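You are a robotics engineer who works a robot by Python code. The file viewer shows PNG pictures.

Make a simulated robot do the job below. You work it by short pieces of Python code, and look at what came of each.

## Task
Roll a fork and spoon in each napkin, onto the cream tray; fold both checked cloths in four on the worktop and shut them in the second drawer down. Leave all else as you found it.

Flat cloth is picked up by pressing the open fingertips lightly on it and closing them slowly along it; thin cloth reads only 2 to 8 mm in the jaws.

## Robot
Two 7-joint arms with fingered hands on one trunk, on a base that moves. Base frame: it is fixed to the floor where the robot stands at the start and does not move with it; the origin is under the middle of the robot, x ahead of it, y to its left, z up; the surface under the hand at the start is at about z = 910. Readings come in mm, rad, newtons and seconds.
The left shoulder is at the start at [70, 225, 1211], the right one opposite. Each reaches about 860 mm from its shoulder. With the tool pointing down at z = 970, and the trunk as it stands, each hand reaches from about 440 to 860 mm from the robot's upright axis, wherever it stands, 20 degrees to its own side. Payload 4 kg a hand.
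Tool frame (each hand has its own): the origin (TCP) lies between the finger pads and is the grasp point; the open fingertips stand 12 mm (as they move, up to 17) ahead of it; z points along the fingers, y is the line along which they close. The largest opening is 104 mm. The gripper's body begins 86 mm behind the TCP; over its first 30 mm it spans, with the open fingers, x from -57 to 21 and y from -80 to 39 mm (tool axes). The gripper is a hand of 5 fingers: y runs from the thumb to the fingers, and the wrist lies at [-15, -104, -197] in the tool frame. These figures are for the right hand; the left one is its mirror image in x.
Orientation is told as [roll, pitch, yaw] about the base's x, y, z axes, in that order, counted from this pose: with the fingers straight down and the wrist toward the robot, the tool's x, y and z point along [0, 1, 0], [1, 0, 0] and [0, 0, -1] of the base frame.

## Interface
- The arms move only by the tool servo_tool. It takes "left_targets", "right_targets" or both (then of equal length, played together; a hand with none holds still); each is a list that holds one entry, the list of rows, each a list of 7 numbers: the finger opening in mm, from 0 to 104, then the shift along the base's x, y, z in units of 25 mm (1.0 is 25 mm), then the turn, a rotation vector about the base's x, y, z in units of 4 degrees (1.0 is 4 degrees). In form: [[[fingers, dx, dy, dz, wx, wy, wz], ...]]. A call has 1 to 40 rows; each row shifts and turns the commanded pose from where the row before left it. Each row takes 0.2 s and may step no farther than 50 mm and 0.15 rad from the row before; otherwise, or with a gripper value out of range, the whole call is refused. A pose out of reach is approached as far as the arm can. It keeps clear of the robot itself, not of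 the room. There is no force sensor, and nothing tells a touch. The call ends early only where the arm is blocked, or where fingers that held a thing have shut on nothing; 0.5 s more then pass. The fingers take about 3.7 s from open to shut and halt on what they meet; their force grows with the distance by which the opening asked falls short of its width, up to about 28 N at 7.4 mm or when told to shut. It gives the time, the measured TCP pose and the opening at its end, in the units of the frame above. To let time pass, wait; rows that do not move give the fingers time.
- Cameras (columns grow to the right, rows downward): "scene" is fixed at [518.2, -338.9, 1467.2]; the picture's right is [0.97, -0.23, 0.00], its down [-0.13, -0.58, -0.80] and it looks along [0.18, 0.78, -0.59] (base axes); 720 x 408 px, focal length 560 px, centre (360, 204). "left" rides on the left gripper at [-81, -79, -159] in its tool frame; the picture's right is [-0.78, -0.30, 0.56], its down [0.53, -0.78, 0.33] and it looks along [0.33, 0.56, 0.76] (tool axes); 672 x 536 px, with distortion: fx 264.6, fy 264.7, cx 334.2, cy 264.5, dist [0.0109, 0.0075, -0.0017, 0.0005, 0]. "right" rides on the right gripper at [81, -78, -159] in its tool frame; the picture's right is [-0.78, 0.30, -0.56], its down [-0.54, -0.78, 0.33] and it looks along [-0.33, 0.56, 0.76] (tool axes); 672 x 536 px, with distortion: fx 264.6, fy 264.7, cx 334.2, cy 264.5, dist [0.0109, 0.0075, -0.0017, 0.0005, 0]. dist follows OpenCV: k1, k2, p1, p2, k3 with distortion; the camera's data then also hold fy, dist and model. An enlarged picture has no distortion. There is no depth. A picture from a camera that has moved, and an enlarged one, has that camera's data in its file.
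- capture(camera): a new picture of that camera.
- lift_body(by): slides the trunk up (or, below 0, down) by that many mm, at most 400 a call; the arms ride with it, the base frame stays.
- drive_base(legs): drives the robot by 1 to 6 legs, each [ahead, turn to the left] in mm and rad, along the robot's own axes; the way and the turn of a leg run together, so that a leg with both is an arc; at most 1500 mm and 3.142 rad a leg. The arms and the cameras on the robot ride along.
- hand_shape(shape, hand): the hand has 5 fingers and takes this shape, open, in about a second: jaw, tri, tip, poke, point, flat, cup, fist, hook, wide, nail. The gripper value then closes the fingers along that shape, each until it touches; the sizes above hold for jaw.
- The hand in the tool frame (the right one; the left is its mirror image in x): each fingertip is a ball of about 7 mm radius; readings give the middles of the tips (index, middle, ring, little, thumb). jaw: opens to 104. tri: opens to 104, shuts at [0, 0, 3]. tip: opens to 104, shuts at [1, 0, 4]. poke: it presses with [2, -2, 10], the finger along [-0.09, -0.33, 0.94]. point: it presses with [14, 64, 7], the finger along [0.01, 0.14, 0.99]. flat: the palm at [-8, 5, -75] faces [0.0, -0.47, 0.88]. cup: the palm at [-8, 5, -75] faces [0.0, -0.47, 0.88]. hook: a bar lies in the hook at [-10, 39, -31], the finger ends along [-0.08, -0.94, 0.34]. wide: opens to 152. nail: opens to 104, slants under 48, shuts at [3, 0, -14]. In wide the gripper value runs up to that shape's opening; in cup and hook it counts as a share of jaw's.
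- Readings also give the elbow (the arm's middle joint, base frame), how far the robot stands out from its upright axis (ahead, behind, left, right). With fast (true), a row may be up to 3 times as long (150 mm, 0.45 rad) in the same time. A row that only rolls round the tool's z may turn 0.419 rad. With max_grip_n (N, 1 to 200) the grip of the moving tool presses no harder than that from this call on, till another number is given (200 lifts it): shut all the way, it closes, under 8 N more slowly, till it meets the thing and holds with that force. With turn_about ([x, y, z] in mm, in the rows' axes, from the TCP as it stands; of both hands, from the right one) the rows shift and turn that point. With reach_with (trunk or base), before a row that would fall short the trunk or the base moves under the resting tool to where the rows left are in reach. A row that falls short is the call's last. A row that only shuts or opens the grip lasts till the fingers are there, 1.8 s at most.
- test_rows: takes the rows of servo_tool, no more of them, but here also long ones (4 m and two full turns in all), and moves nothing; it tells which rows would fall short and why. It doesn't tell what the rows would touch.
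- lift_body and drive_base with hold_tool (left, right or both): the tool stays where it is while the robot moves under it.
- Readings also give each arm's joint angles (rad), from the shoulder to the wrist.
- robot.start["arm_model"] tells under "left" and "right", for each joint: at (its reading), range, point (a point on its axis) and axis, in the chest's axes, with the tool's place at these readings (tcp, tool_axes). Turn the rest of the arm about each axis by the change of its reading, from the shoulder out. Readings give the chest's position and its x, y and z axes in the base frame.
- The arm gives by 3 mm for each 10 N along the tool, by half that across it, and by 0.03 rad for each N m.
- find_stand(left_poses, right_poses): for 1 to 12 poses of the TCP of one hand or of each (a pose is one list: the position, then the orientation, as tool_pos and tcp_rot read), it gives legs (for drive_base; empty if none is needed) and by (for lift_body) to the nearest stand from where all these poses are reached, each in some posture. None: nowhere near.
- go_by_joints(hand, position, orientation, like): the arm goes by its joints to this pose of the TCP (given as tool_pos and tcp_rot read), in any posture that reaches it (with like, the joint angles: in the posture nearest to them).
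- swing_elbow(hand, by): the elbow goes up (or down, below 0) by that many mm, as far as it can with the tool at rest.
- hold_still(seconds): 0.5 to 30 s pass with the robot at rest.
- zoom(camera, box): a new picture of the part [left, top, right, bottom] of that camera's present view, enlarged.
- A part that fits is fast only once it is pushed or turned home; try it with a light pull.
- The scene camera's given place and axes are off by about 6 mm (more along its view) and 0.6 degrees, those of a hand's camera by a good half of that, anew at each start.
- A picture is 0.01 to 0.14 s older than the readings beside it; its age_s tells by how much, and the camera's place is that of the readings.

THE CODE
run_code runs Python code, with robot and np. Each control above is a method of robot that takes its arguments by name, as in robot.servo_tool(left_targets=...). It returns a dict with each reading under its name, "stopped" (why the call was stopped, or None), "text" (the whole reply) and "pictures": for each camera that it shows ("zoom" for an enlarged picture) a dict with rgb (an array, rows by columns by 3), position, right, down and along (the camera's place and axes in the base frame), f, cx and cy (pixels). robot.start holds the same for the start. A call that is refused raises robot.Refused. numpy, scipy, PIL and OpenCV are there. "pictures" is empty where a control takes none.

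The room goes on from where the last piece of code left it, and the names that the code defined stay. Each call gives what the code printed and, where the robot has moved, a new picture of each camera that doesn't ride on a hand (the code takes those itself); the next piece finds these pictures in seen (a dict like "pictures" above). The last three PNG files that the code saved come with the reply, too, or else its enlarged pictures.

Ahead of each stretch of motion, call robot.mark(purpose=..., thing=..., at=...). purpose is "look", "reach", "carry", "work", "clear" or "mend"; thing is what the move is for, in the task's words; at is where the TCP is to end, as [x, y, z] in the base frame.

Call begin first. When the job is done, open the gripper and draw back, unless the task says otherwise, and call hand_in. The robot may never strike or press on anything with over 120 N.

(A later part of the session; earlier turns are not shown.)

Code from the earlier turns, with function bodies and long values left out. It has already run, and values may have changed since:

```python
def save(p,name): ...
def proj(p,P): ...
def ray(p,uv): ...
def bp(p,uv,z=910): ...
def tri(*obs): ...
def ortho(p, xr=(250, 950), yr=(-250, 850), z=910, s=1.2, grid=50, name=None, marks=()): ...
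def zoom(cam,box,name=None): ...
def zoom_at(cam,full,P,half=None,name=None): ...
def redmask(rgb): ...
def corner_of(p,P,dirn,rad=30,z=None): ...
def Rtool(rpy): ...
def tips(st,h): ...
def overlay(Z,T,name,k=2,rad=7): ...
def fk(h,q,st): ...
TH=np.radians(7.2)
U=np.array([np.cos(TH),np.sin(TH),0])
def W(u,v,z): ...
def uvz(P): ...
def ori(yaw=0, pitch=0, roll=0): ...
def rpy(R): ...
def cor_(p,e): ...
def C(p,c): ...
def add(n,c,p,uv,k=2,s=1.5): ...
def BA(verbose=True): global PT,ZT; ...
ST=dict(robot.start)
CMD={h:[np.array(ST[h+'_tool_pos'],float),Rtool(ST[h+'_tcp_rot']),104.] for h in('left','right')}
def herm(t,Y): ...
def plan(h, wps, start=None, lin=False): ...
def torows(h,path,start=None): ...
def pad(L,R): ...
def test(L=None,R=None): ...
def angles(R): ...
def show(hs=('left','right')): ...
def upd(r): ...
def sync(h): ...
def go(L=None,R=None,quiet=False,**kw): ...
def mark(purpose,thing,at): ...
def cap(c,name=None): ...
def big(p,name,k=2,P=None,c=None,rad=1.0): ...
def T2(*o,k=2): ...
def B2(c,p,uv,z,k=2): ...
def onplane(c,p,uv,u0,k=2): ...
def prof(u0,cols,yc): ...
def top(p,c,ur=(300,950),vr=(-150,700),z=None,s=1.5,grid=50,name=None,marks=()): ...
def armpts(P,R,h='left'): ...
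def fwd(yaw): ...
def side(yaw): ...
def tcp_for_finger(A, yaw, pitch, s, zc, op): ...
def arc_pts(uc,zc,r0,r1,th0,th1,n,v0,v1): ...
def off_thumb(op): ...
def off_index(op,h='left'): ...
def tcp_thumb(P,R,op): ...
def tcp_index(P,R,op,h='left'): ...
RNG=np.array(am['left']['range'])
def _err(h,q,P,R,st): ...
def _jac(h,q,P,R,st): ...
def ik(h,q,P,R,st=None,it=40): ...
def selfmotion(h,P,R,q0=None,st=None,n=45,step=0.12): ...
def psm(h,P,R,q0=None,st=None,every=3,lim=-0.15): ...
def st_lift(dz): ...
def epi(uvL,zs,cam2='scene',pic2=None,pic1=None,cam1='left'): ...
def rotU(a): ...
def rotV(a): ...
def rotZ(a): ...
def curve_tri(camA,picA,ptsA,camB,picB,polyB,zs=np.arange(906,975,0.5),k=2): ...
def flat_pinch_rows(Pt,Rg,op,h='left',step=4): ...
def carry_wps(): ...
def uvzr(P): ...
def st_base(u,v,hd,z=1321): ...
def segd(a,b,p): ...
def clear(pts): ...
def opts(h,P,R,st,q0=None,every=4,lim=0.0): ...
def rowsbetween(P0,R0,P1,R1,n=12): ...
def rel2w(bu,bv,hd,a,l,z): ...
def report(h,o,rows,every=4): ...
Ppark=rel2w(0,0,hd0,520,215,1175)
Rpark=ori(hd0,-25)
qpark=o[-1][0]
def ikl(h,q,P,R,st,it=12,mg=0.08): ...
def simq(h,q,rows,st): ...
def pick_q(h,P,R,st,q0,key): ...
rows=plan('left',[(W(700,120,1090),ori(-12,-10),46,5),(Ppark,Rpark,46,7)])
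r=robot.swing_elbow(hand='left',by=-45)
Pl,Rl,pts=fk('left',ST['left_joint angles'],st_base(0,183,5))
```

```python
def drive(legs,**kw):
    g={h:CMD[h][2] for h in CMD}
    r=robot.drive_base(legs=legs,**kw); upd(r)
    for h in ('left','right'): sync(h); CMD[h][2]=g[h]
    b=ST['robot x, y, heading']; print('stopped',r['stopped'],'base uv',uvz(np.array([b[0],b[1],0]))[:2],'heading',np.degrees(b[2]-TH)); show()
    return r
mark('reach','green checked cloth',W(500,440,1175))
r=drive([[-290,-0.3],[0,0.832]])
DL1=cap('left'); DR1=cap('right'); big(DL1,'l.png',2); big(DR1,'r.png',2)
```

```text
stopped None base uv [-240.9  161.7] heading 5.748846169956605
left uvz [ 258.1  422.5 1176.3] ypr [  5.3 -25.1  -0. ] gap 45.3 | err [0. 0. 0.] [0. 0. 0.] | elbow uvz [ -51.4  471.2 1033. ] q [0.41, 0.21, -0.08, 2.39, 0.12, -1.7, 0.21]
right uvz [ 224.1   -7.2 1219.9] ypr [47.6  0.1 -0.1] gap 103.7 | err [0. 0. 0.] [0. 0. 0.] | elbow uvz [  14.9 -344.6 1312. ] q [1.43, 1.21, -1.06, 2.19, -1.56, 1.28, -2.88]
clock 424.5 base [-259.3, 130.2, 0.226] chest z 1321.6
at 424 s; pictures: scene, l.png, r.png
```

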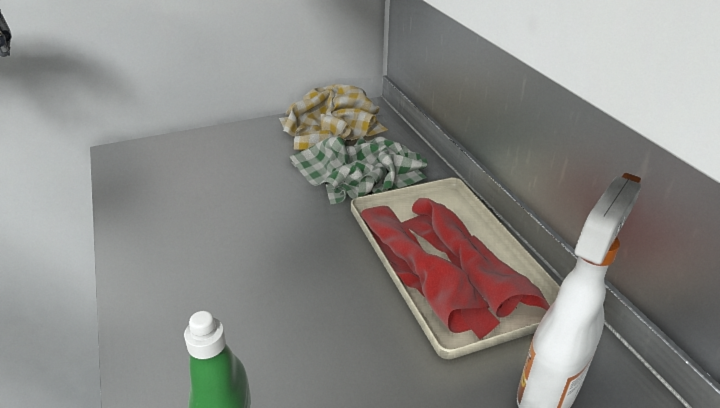

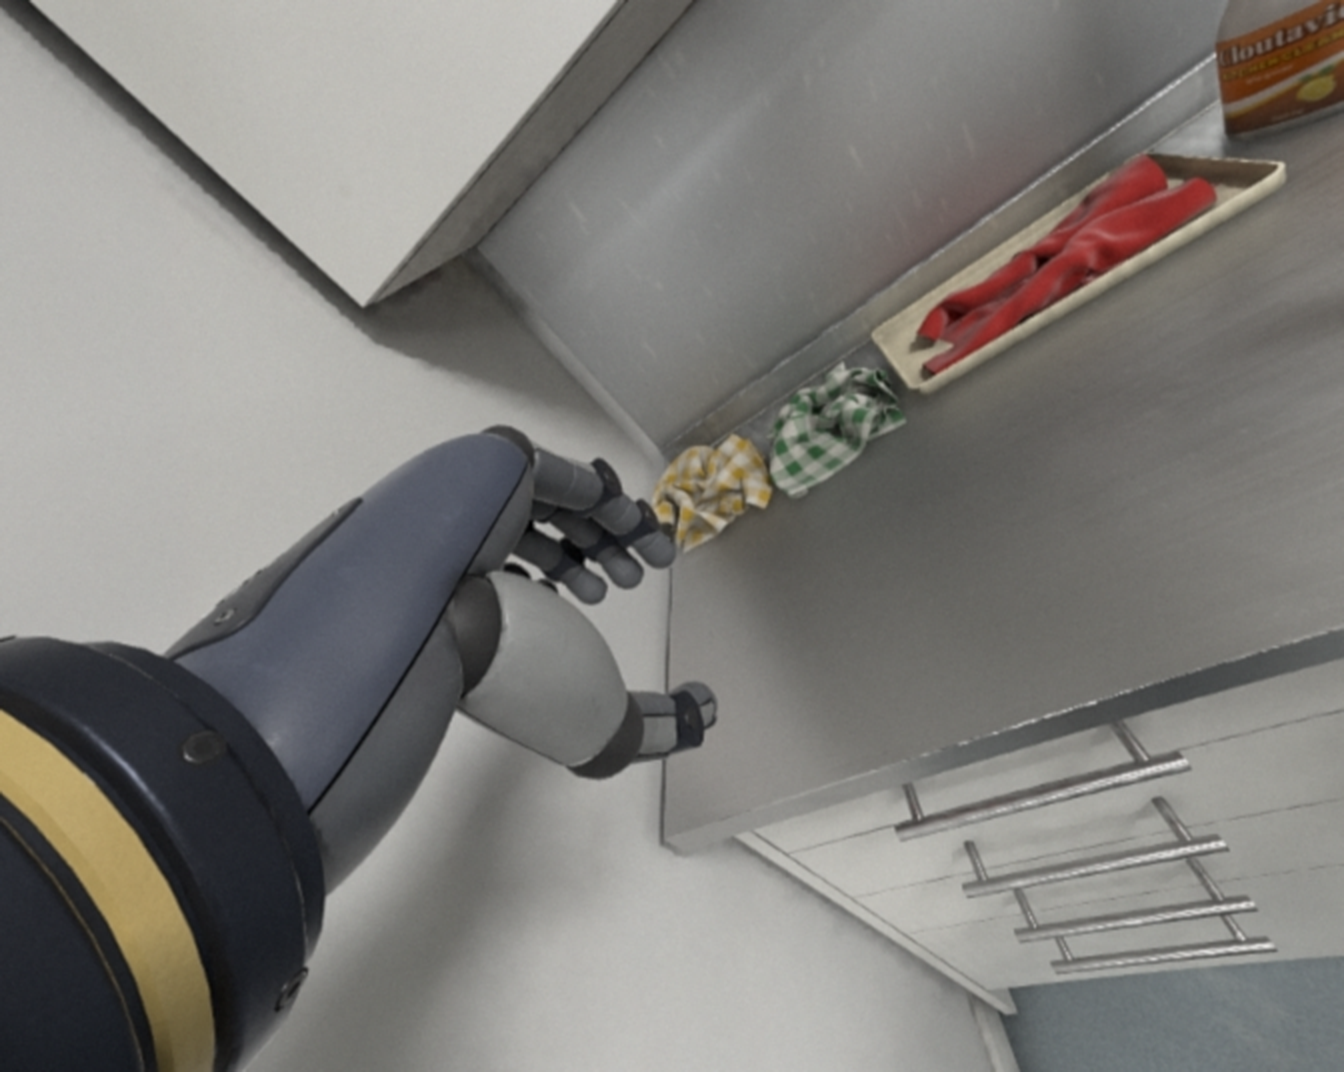

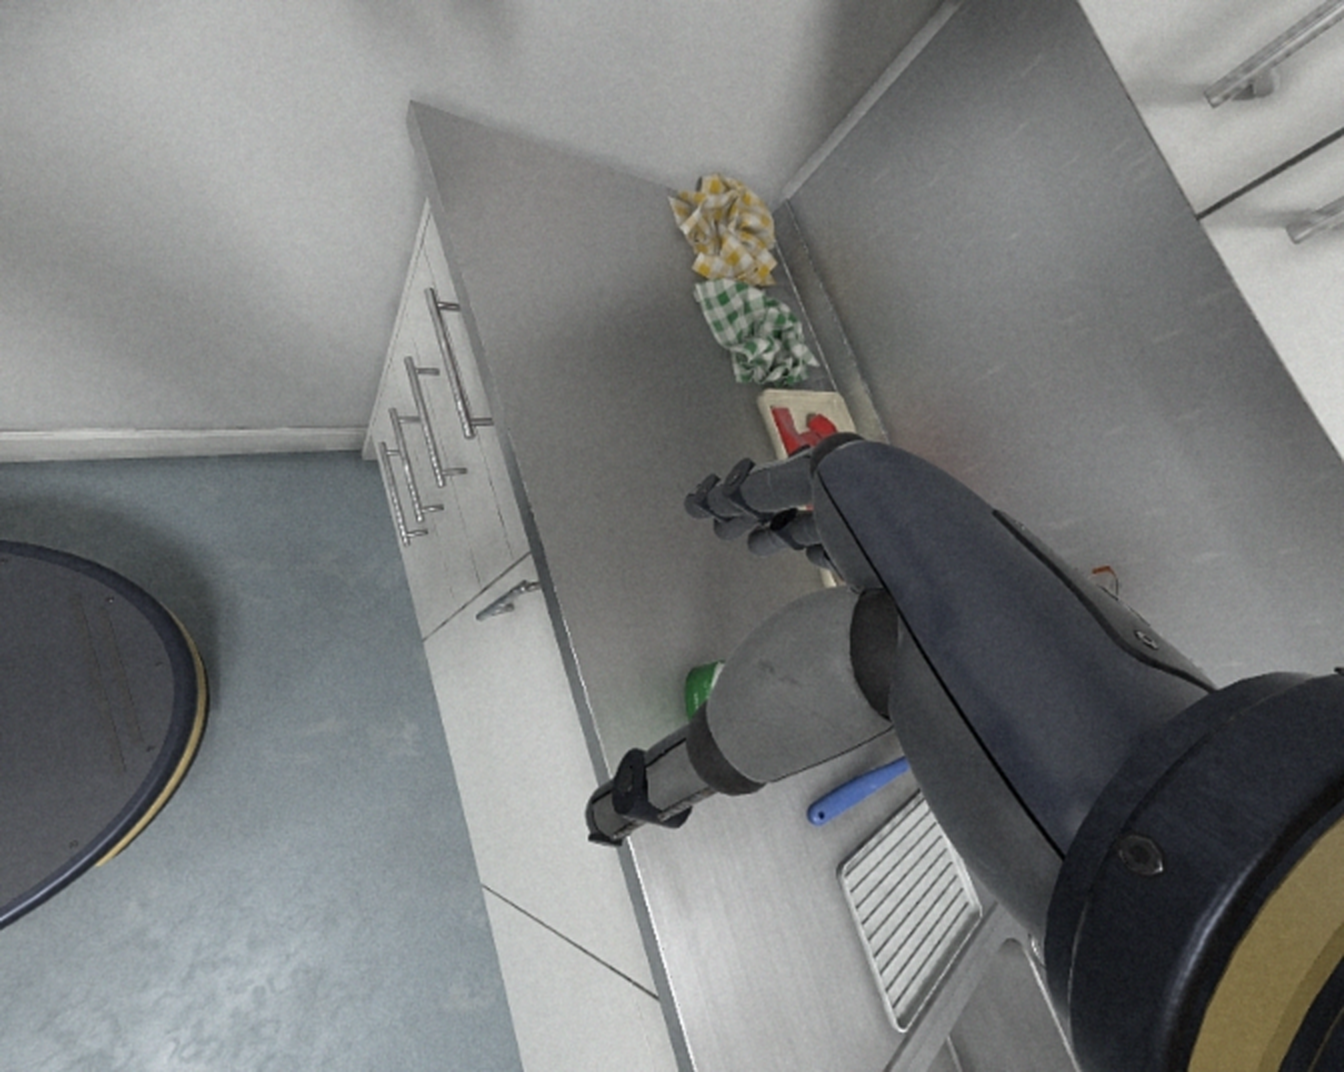

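```python
hl=[((897,833),(1188,761)),((965,890),(1226,843)),((1016,935),(1256,904)),((1053,967),(1275,944))]
hr=[((430,290),(470,436)),((408,358),(442,485)),((393,409),(421,520)),((382,443),(407,543))]
for a,b in zip(hl,hr):
    print([T2(('left',DL1,x),('right',DR1,y)) for x,y in zip(a,b)])
print('worktop corner',T2(('left',DL1,(663,843)),('right',DR1,(413,100))))
print('cab corner', T2(('left',DL1,(738,836)),('right',DR1,(428,200))))
def onu(cam,p,uv,u0,k=2):
    q=C(p,cam); d=ray(q,np.array(uv)/k); t=(u0-q['position']@U)/(d@U); return uvz(q['position']+t*d)
print('wall cab corner',onu('left',DL1,(364,306),633),onu('left',DL1,(622,0),633))
print('wall cab handles',onu('right',DR1,(1212,100),600),onu('right',DR1,(1294,236),600),'door gap',onu('right',DR1,(1198,217),633))
z1=zoom('left',[330,350,672,536]); big(z1,'zl.png',2)
z2=zoom('left',[420,50,660,230]); big(z2,'zl2.png',2)
z3=zoom('left',[310,160,480,290]); big(z3,'zl3.png',2)
DZ1=z1
```

```text
[(array([327.3, 477.6, 807.4]), array([0.8, 0.8])), (array([327.6, 277.1, 811.7]), array([1., 1.]))]
[(array([325.7, 475.2, 665.7]), array([0.4, 0.4])), (array([327.9, 276.9, 666.7]), array([1.4, 1.4]))]
[(array([327.5, 476.8, 517.1]), array([0.8, 0.8])), (array([326.6, 276.4, 527.7]), array([1.7, 1.7]))]
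[(array([326.7, 475.9, 394.8]), array([0.9, 0.9])), (array([326. , 276.5, 410.6]), array([1.6, 1.6]))]
worktop corner (array([324.8, 647.4, 906.4]), array([2.9, 2.9]))
cab corner (array([368.5, 647.9, 782.2]), array([1.3, 1.3]))
wall cab corner [ 633.   650.6 1364.7] [ 633.   330.5 1362.8]
wall cab handles [ 600.   195.2 1389.5] [ 600.    98.3 1389.5] door gap [ 633.   146.5 1363.3]
at 424 s; pictures: zl.png, zl2.png, zl3.png
```

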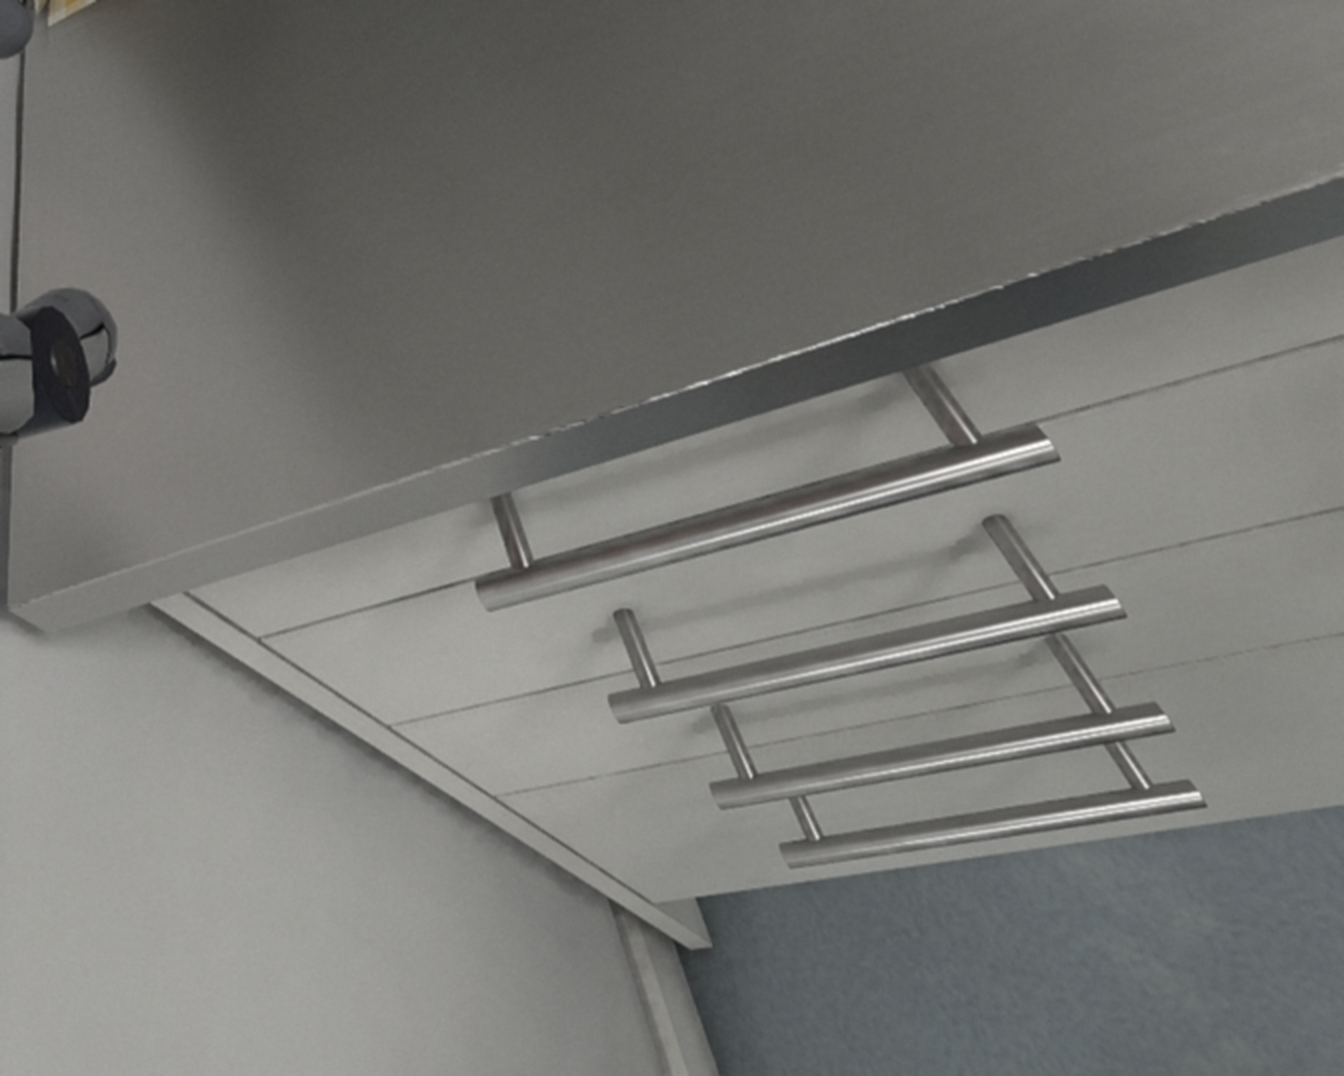

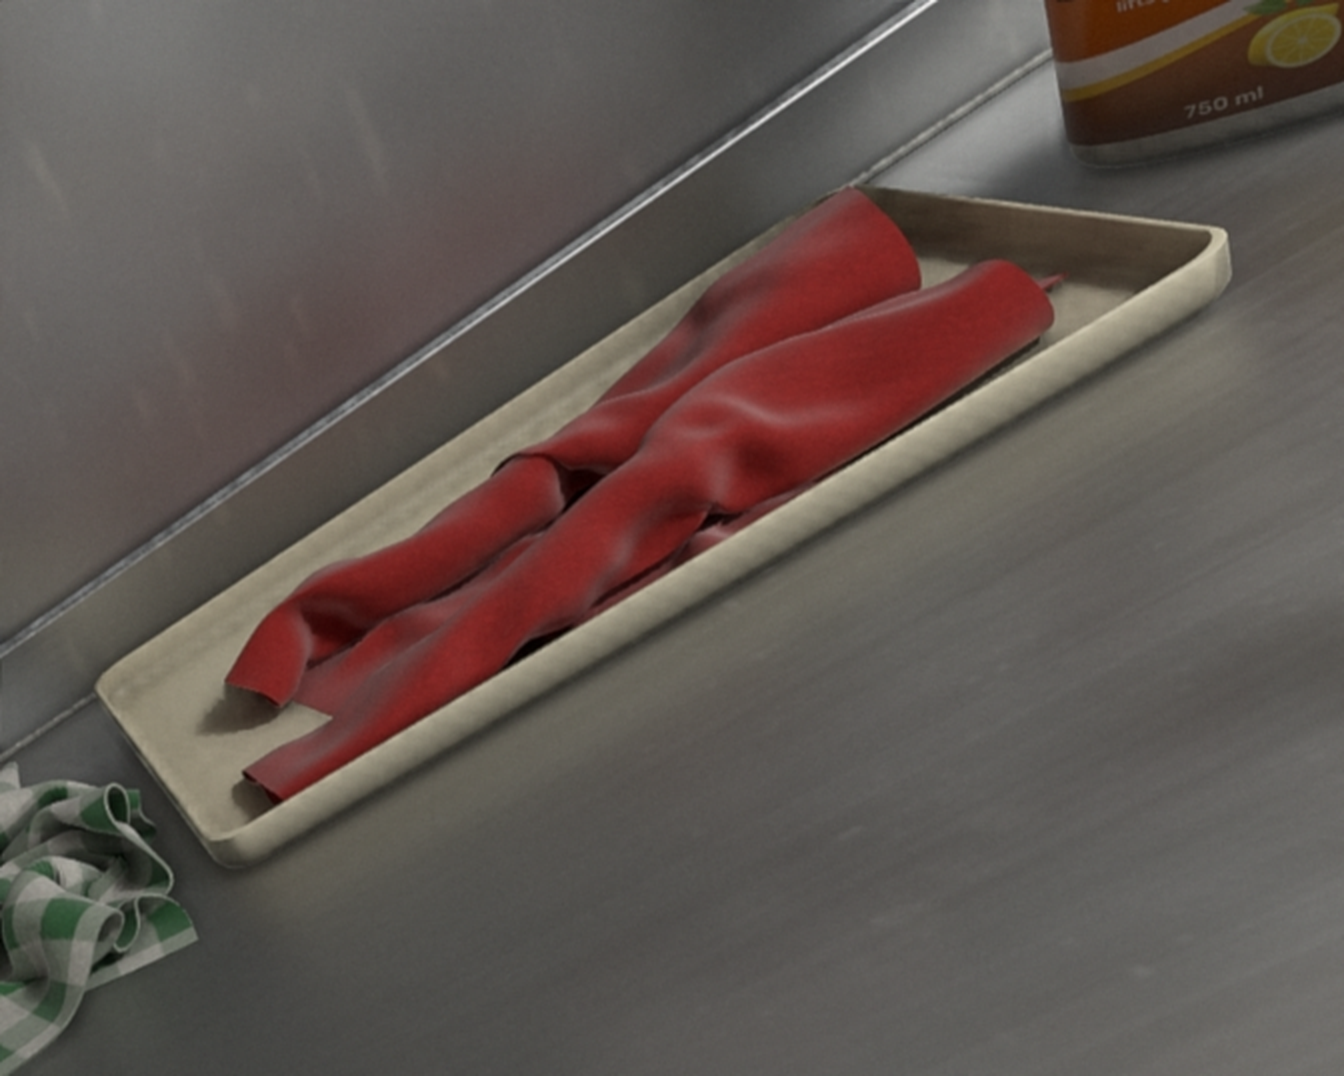

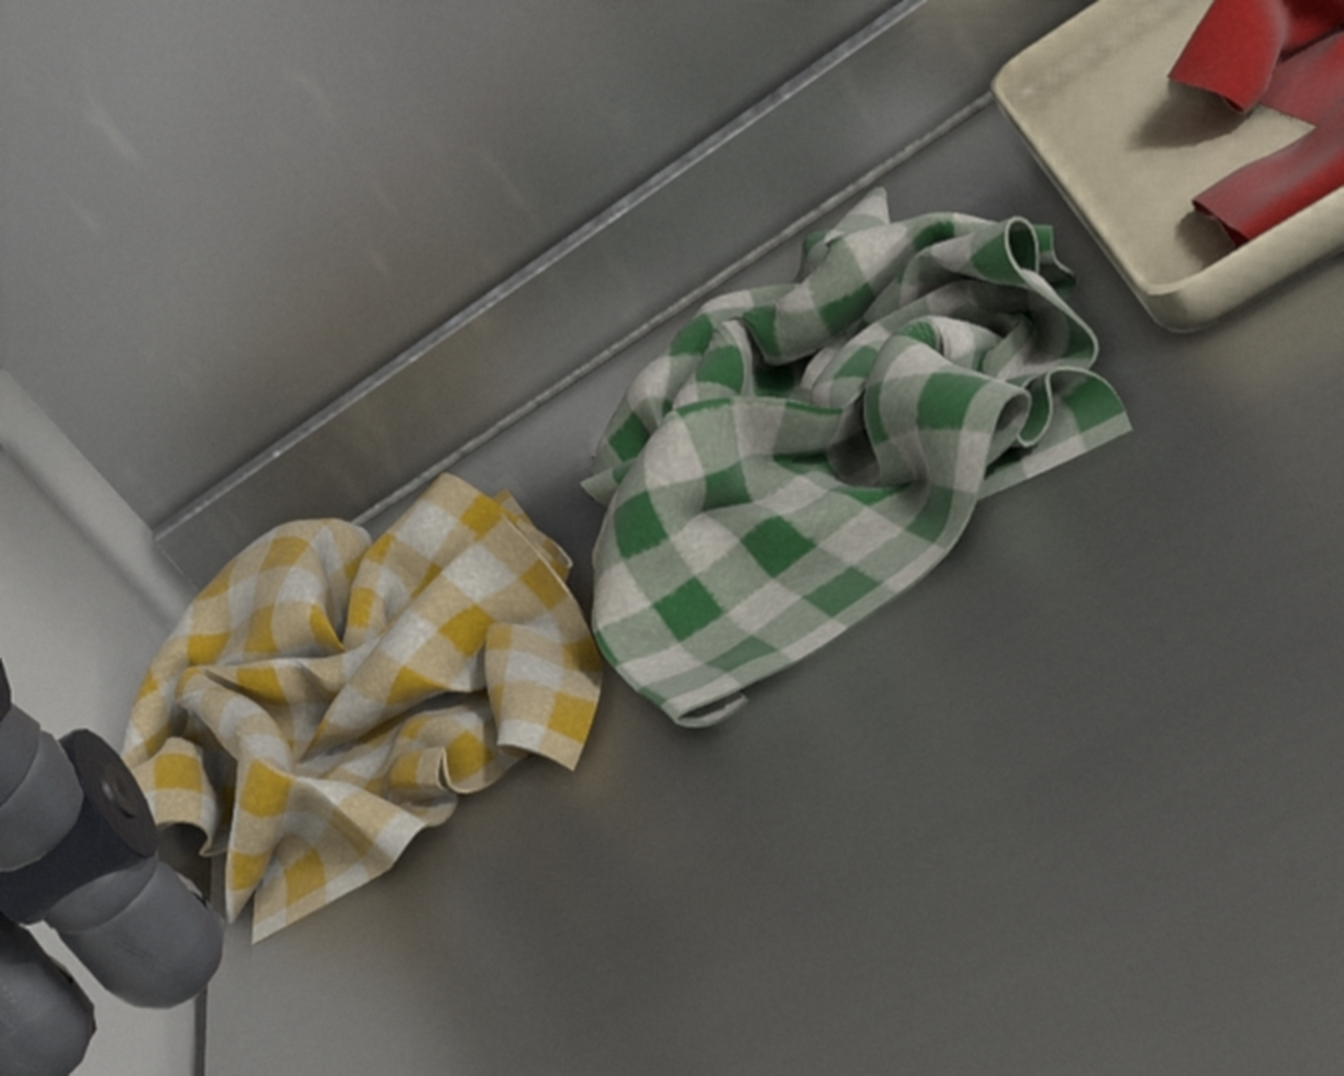

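```python
r=drive([[243,0]])
DL2=cap('left'); DR2=cap('right'); big(DL2,'l.png',2); big(DR2,'r.png',2)
```

```text
stopped None base uv [ -1.4 182.3] heading 5.462367272391193
left uvz [ 500.1  446.  1175.2] ypr [  5.2 -24.9  -0. ] gap 45.3 | err [0. 0. 0.] [0. 0. 0.] | elbow uvz [ 188.4  494.3 1033. ] q [0.41, 0.21, -0.08, 2.39, 0.12, -1.7, 0.21]
right uvz [ 465.6   16.2 1219.2] ypr [47.5  0.2 -0. ] gap 103.7 | err [0. 0. 0.] [0. 0. 0.] | elbow uvz [ 254.7 -321.5 1312. ] q [1.43, 1.21, -1.06, 2.19, -1.56, 1.28, -2.88]
clock 426.6 base [-24.2, 180.7, 0.221] chest z 1321.5
at 427 s; pictures: scene, l.png, r.png
```

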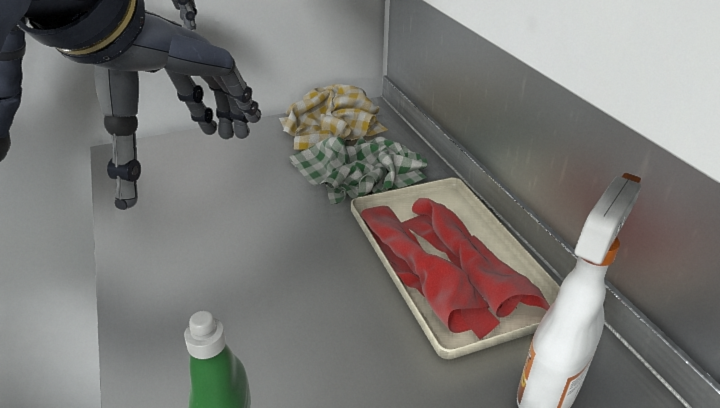

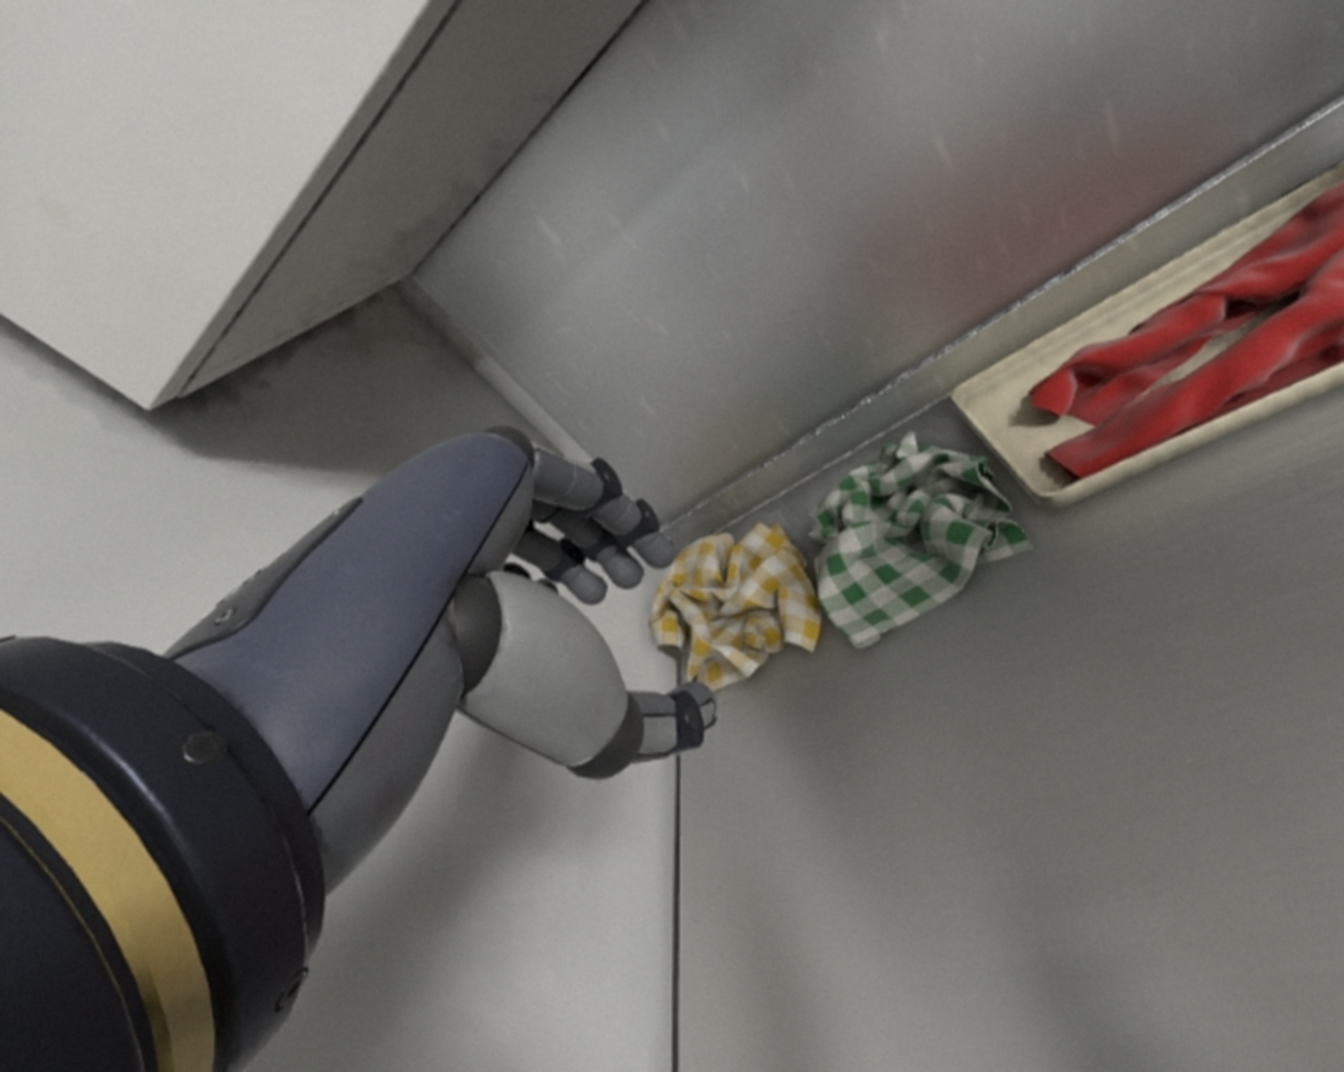

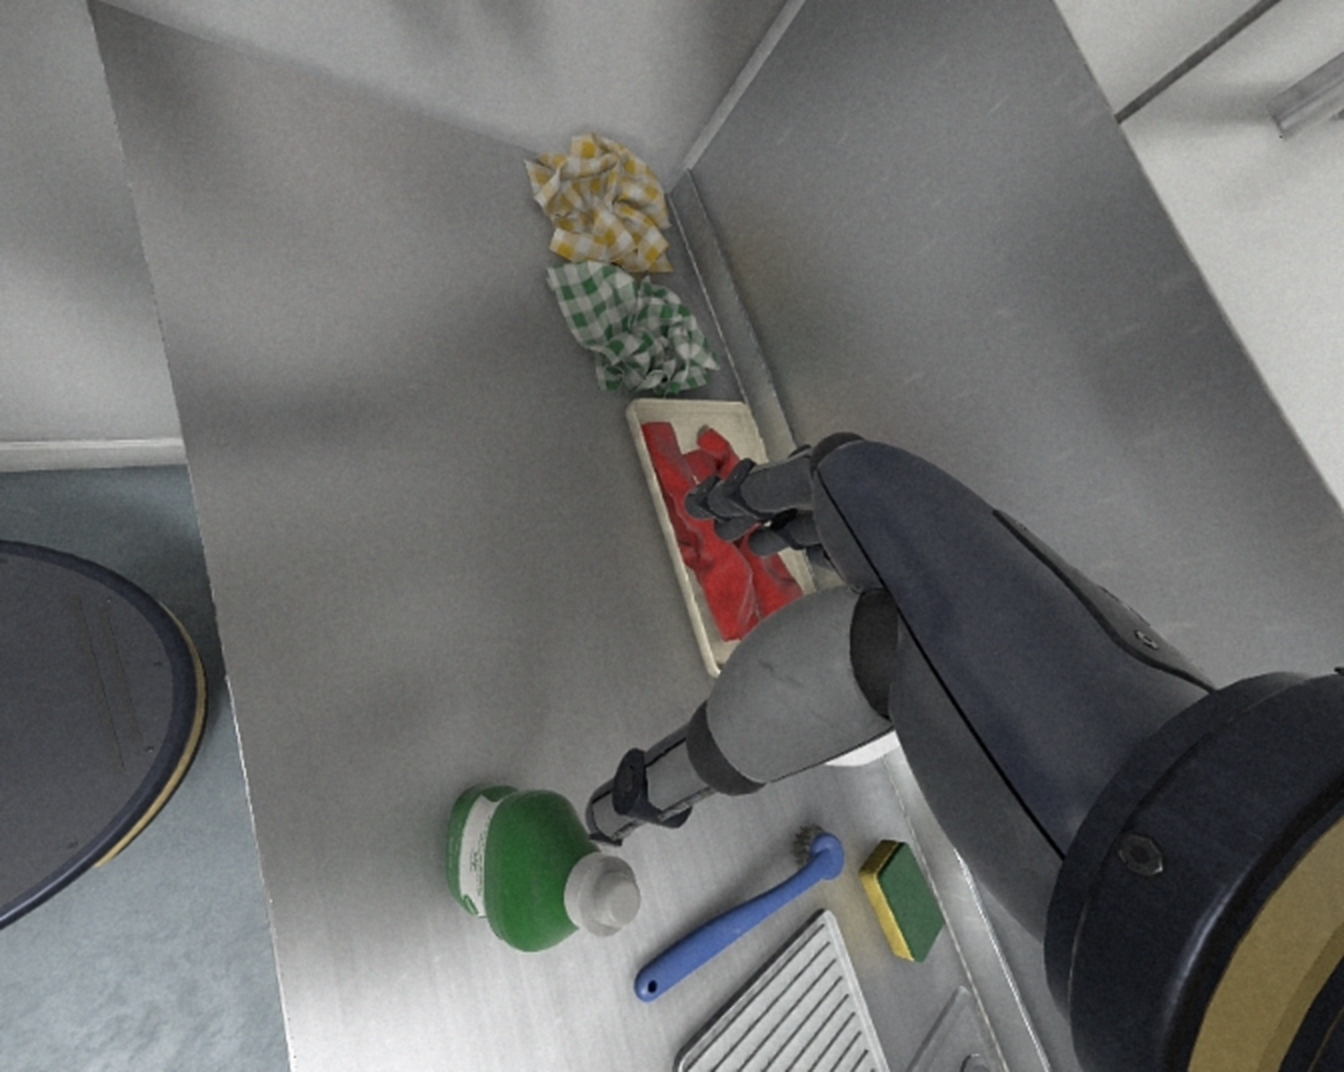

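```python
GL=zoom('left',[395,205,545,335]); big(GL,'zl.png',2)
GR=zoom('right',[255,110,385,215]); big(GR,'zr.png',2)
GS=zoom('scene',[275,120,415,215]); big(GS,'zs.png',2)
```

```text
at 427 s; pictures: zl.png, zr.png, zs.png
```

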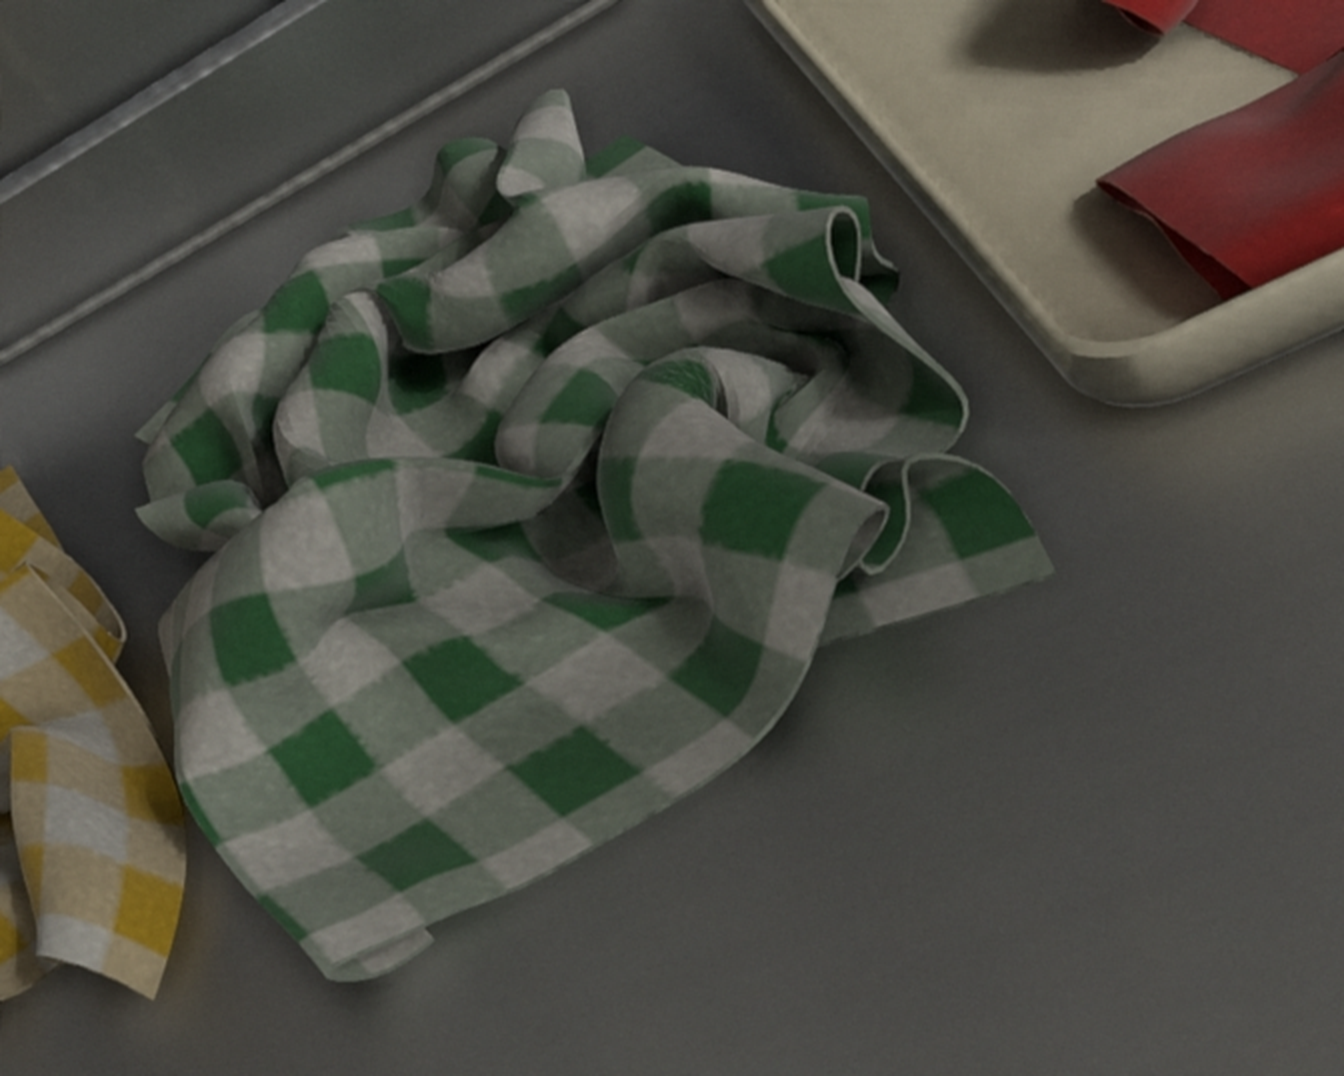

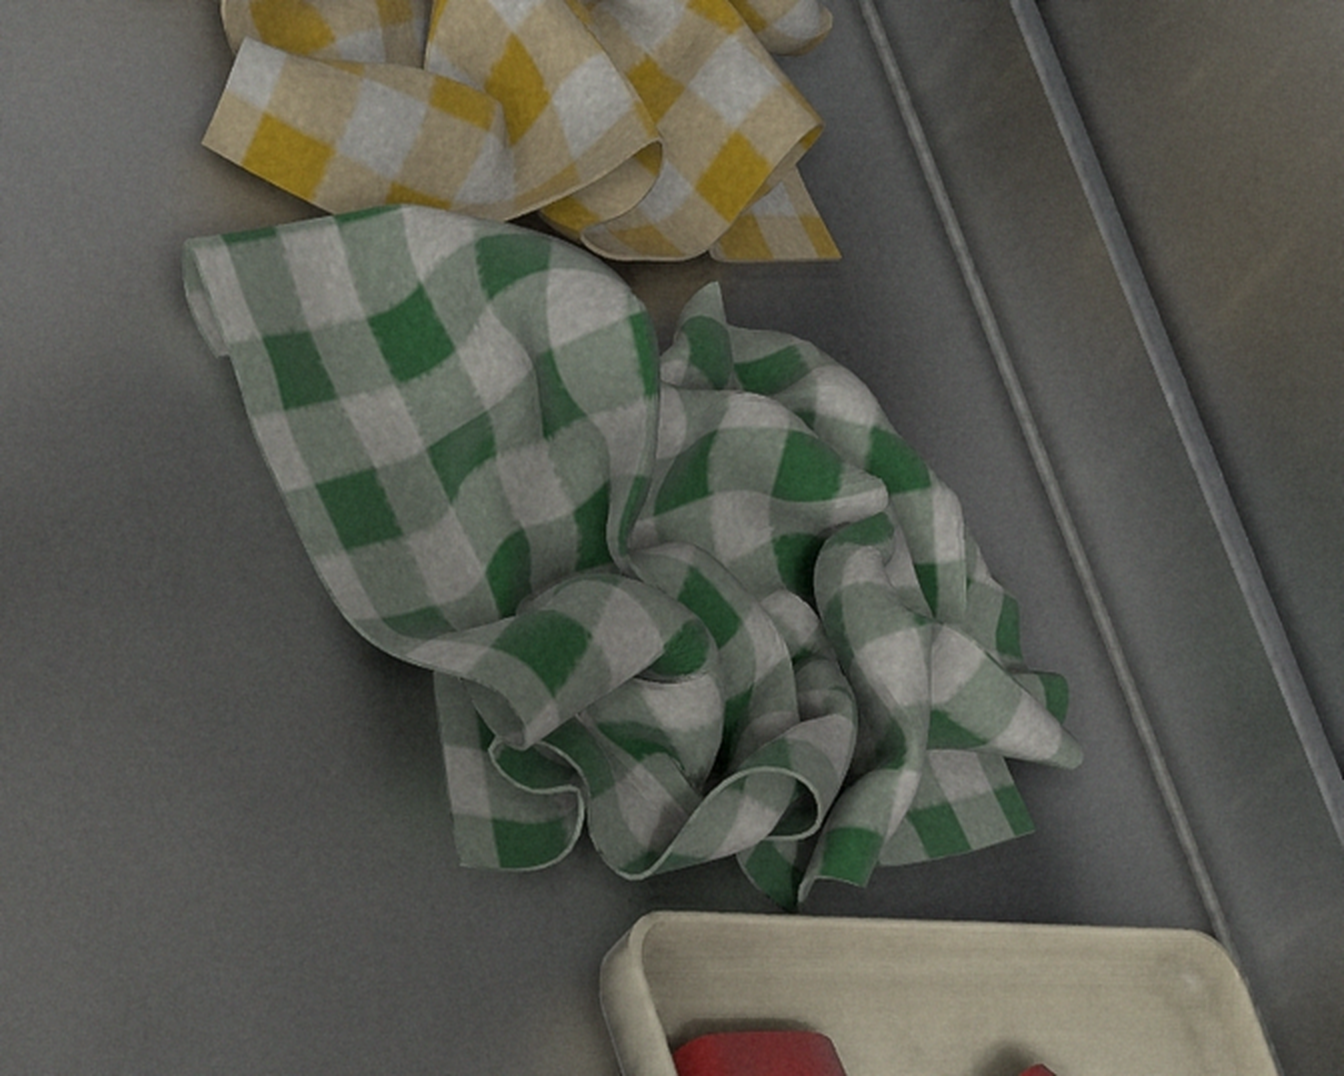

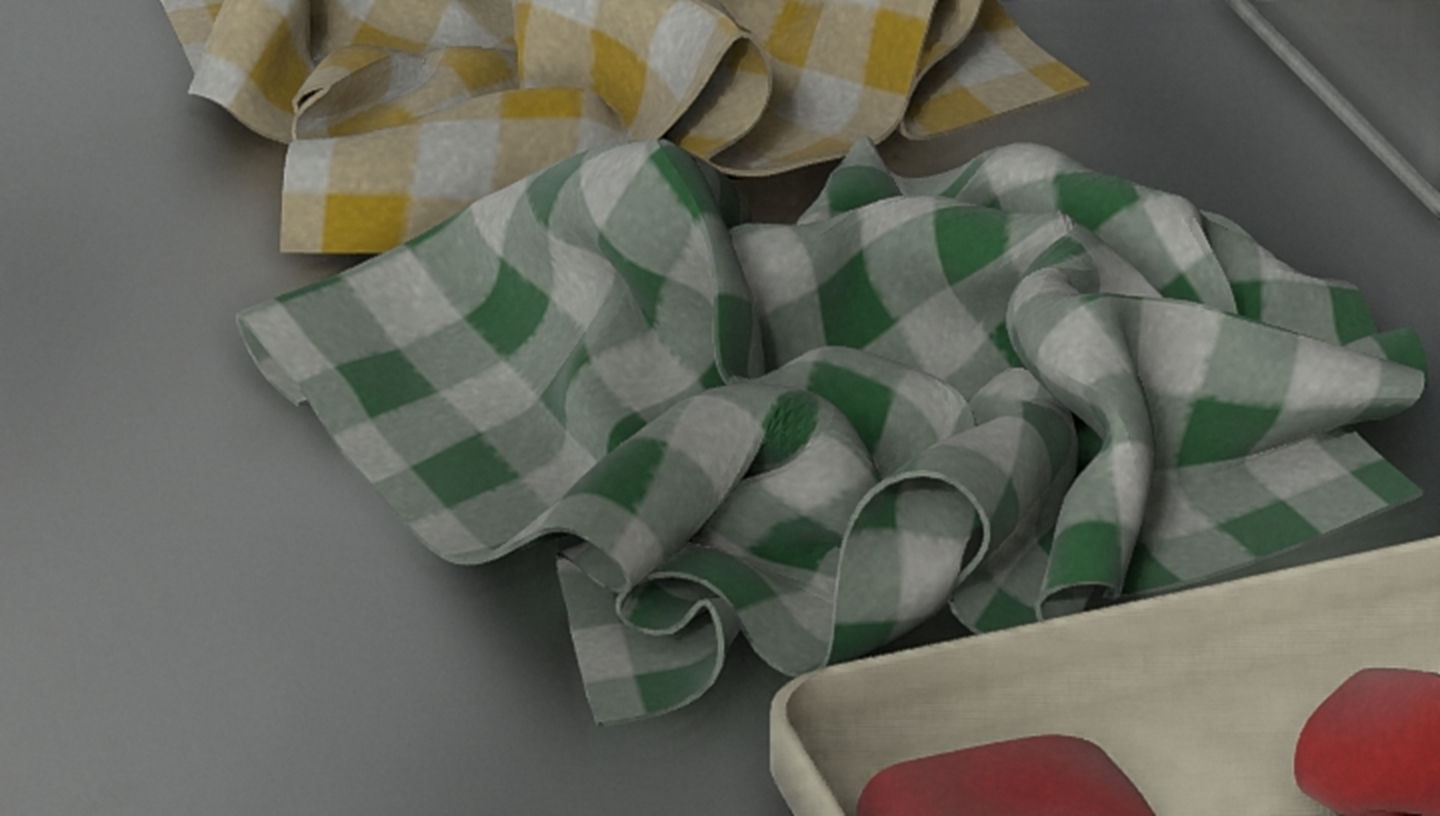

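```python
def T3(l=None,r=None,s=None,PL=None,PR=None,PS=None):
    o=[]
    if l: o.append(('left',PL or GL,l))
    if r: o.append(('right',PR or GR,r))
    if s: o.append(('scene',PS or GS,s))
    X,e=T2(*o); return X,e
pts={'A tip':((1053,572),(461,864),(597,724)),
'A edge green/lt':((1035,535),(497,868),(643,717)),
'A loop top':((912,462),(577,792),(710,601)),
'A loop2':((873,573),(490,750),(620,606)),
'near edge loop':((887,510),(525,748),(628,592)),
'C fold':((325,975),(185,243),(237,318)),
'C tip':((433,938),(221,356),(299,404)),
'green sq1 near':((402,889),(282,408),(372,419)),
'green sq1 left':((358,857),(261,338),(337,367)),
'green sq2 near':((566,814),(345,548),(450,508)),
'green sq2 left':((514,768),(314,483),(412,470)),
'green sq3 near':((308,806),(398,382),(505,357)),
'B tip':((643,142),(1034,833),(1421,492)),
'Y A tip':((154,999),(203,144),(281,252)),
'Y A edge':((38,955),(245,38),(289,143))}
for k,v in pts.items(): print(k,T3(*v))
```

```text
A tip (array([692.7, 305.3, 912.7]), array([0.2, 0.7, 0.5]))
A edge green/lt (array([701.6, 304. , 913.3]), array([0.1, 0.7, 0.7]))
A loop top (array([718.7, 315.1, 928.2]), array([0.9, 0.7, 0.4]))
A loop2 (array([705.6, 331.1, 919.2]), array([1.1, 0.5, 0.6]))
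near edge loop (array([706. , 323.5, 930.3]), array([0.7, 1.5, 2. ]))
C fold (array([662.8, 454.7, 923.8]), array([0.2, 0.9, 0.7]))
C tip (array([670.2, 434.8, 912.8]), array([0.4, 1.3, 0.9]))
green sq1 near (array([689.3, 436.5, 903.4]), array([3.3, 4. , 3.4]))
green sq1 left (array([682.2, 439.2, 919.5]), array([6.6, 2.7, 3.9]))
green sq2 near (array([695.2, 400.8, 900.7]), array([2.4, 4.5, 3.1]))
green sq2 left (array([688.3, 404.2, 915.2]), array([8.5, 3.4, 5.2]))
green sq3 near (array([723.7, 450.2, 902.9]), array([2.9, 5.1, 3.5]))
B tip (array([875. , 319.5, 913.4]), array([3.1, 2. , 1.1]))
Y A tip (array([683.2, 495.3, 913.1]), array([0.2, 1.1, 0.8]))
Y A edge (array([691.3, 511.9, 930.5]), array([0.5, 0.9, 1.4]))
at 427 s; pictures: none, as the robot has not moved
```

```python
def chk(L=None,R=None,every=4):
    for h,rows in (('left',L),('right',R)):
        if rows is not None:
            print(h); report(h,simq(h,ST[h+'_joint angles'],rows,ST),rows,every)
RA=ori(25,-24,0); opA=64
PA=W(698,313,945)
rowsR=plan('right',[(W(600,200,1090),ori(34,-14),80,9),(tcp_thumb(PA,RA,opA),RA,opA,8)])
chk(R=rowsR); print(robot.test_rows(right_targets=[torows('right',rowsR)])['text'])
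```

```text
right
  tcp [ 506.   75. 1180.] elb [ 302. -289. 1290.] wr [ 429.  -17. 1369.] q [ 1.4  1.  -1.2  2.2 -1.9  1.2 -2.7] m 0.33 j7 e 0.000 gaps [169. 615. 322.]
  tcp [ 583.  180. 1106.] elb [ 363. -204. 1234.] wr [ 474.   84. 1276.] q [ 1.2  0.7 -1.3  1.9 -2.4  1.  -2.4] m 0.50 j5 e 0.000 gaps [ 75. 514. 266.]
  tcp [ 659.  262. 1033.] elb [ 384. -109. 1184.] wr [ 526.  168. 1186.] q [ 1.1  0.4 -1.3  1.5 -2.7  0.9 -2.2] m 0.15 j5 e 0.000 gaps [ 21. 430. 216.]
  tcp [726. 324. 968.] elb [ 415.   33. 1281.] wr [ 577.  235. 1109.] q [ 1.5 -0.1 -2.3  0.9 -2.8  0.5 -1.2] m 0.08 j5 e 0.026 gaps [133. 363. 313.]
  tcp [730. 328. 964.] elb [ 410.   54. 1286.] wr [ 577.  241. 1102.] q [ 1.5 -0.1 -2.5  0.9 -2.8  0.4 -1.1] m 0.08 j5 e 0.003 gaps [151. 357. 318.]
every row is in reach
right fingertips at the last pose, as now bent (base frame): [[724.0, 450.0, 986.0], [734.0, 437.0, 985.0], [742.0, 422.0, 989.0], [742.0, 404.0, 1005.0], [637.0, 388.0, 939.0]]
at 427 s; pictures: scene
```

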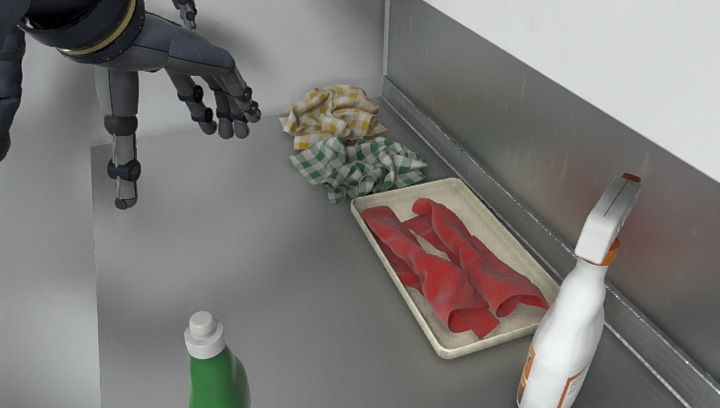

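```python
q0=np.array(ST['right_joint angles'])
def natural(q): 
    q=np.array(q,float); q[4]+=np.pi; q[5]*=-1; q[6]+=np.pi; return q
for Pe_,Re_ in ((W(610,215,1090),ori(35,-20)),(W(640,260,1060),ori(35,-24)),(W(560,170,1120),ori(30,-20))):
    o=simq('right',q0,rowsbetween(*CMD['right'][:2],Pe_,Re_,12),ST); qa=o[-1][0]
    qn,e=ik('right',natural(qa),Pe_,Re_,ST)
    qn=pick_q('right',Pe_,Re_,ST,qn,lambda e:abs(e[2]-1290))
    print('end',uvz(Pe_),'q',np.round(qn,2),e)
    for t in np.linspace(0,1,9):
        P,R,pts=fk('right',q0+(qn-q0)*t,ST)
        print('   ',np.round(uvz(P)),'cam',np.round(uvz(P+R@np.array([81,-78,-159]))),'wr',np.round(uvz(pts[5])),'elb',np.round(uvz(pts[3])),np.round(clear(pts)))
```

```text
end [ 610.  215. 1090.] q [ 1.5  0.6 -1.7  1.8  0.6 -0.8  1.1] 1.465376724322789e-07
    [ 465.   16. 1219.] cam [ 353.   13. 1379.] wr [ 406.  -71. 1417.] elb [ 256. -322. 1312.] [223. 669. 999.]
    [ 433.  113. 1247.] cam [ 396.   47. 1426.] wr [ 426.  -52. 1398.] elb [ 277. -309. 1308.] [200. 650. 340.]
    [ 427.  180. 1303.] cam [ 468.   50. 1443.] wr [ 442.  -31. 1378.] elb [ 296. -295. 1304.] [178. 629. 336.]
    [ 462.  216. 1354.] cam [ 539.   43. 1401.] wr [ 456.   -8. 1357.] elb [ 315. -279. 1301.] [158. 606. 333.]
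    [ 526.  229. 1367.] cam [ 568.   46. 1316.] wr [ 467.   15. 1334.] elb [ 332. -262. 1298.] [139. 583. 330.]
    [ 589.  231. 1329.] cam [ 541.   69. 1233.] wr [ 475.   39. 1311.] elb [ 347. -244. 1295.] [123. 559. 327.]
    [ 627.  228. 1256.] cam [ 486.  111. 1193.] wr [ 480.   63. 1288.] elb [ 362. -225. 1292.] [109. 535. 324.]
    [ 632.  224. 1170.] cam [ 449.  162. 1197.] wr [ 483.   86. 1264.] elb [ 375. -204. 1290.] [ 97. 512. 322.]
    [ 610.  215. 1090.] cam [ 459.  208. 1213.] wr [ 483.  108. 1240.] elb [ 386. -184. 1288.] [ 88. 490. 320.]
end [ 640.  260. 1060.] q [ 1.5  0.5 -1.9  1.6  0.3 -0.7  1.4] 1.6184331938816264e-07
    [ 465.   16. 1219.] cam [ 353.   13. 1379.] wr [ 406.  -71. 1417.] elb [ 256. -322. 1312.] [223. 669. 999.]
    [ 441.  114. 1240.] cam [ 407.   52. 1421.] wr [ 433.  -47. 1394.] elb [ 282. -305. 1307.] [195. 645. 339.]
    [ 443.  186. 1285.] cam [ 488.   62. 1428.] wr [ 456.  -21. 1369.] elb [ 307. -286. 1303.] [169. 619. 335.]
    [ 481.  230. 1321.] cam [ 561.   61. 1376.] wr [ 475.    8. 1343.] elb [ 330. -264. 1300.] [145. 590. 332.]
    [ 542.  254. 1320.] cam [ 586.   68. 1283.] wr [ 488.   37. 1314.] elb [ 350. -241. 1298.] [124. 561. 330.]
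    [ 600.  266. 1277.] cam [ 554.   94. 1198.] wr [ 498.   67. 1285.] elb [ 368. -215. 1296.] [108. 531. 328.]
    [ 634.  270. 1206.] cam [ 498.  140. 1158.] wr [ 503.   96. 1255.] elb [ 384. -189. 1294.] [ 96. 502. 326.]
    [ 644.  268. 1129.] cam [ 466.  197. 1161.] wr [ 505.  122. 1226.] elb [ 397. -161. 1293.] [ 88. 476. 325.]
    [ 640.  260. 1060.] cam [ 482.  248. 1174.] wr [ 505.  147. 1198.] elb [ 408. -132. 1293.] [ 86. 451. 325.]
end [ 560.  170. 1120.] q [ 1.5  0.8 -1.6  2.1  0.5 -1.   1.2] 1.6295797532272563e-07
    [ 465.   16. 1219.] cam [ 353.   13. 1379.] wr [ 406.  -71. 1417.] elb [ 256. -322. 1312.] [223. 669. 999.]
    [ 426.  114. 1251.] cam [ 385.   45. 1428.] wr [ 416.  -53. 1399.] elb [ 271. -312. 1309.] [204. 651. 999.]
    [ 411.  179. 1314.] cam [ 447.   44. 1450.] wr [ 423.  -34. 1382.] elb [ 286. -303. 1306.] [187. 632. 338.]
    [ 438.  208. 1372.] cam [ 510.   32. 1413.] wr [ 428.  -15. 1364.] elb [ 299. -292. 1303.] [170. 613. 335.]
    [ 496.  213. 1391.] cam [ 533.   31. 1330.] wr [ 431.    3. 1345.] elb [ 313. -280. 1301.] [155. 595. 333.]
    [ 555.  206. 1358.] cam [ 500.   53. 1251.] wr [ 432.   22. 1326.] elb [ 325. -268. 1298.] [141. 576. 330.]
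    [ 590.  197. 1285.] cam [ 441.   93. 1215.] wr [ 431.   40. 1308.] elb [ 337. -256. 1296.] [129. 558. 328.]
    [ 589.  186. 1199.] cam [ 402.  139. 1225.] wr [ 429.   58. 1289.] elb [ 348. -242. 1294.] [118. 540. 326.]
    [ 560.  170. 1120.] cam [ 409.  176. 1243.] wr [ 424.   74. 1270.] elb [ 359. -229. 1292.] [109. 524. 324.]
at 427 s; pictures: none, as the robot has not moved
```

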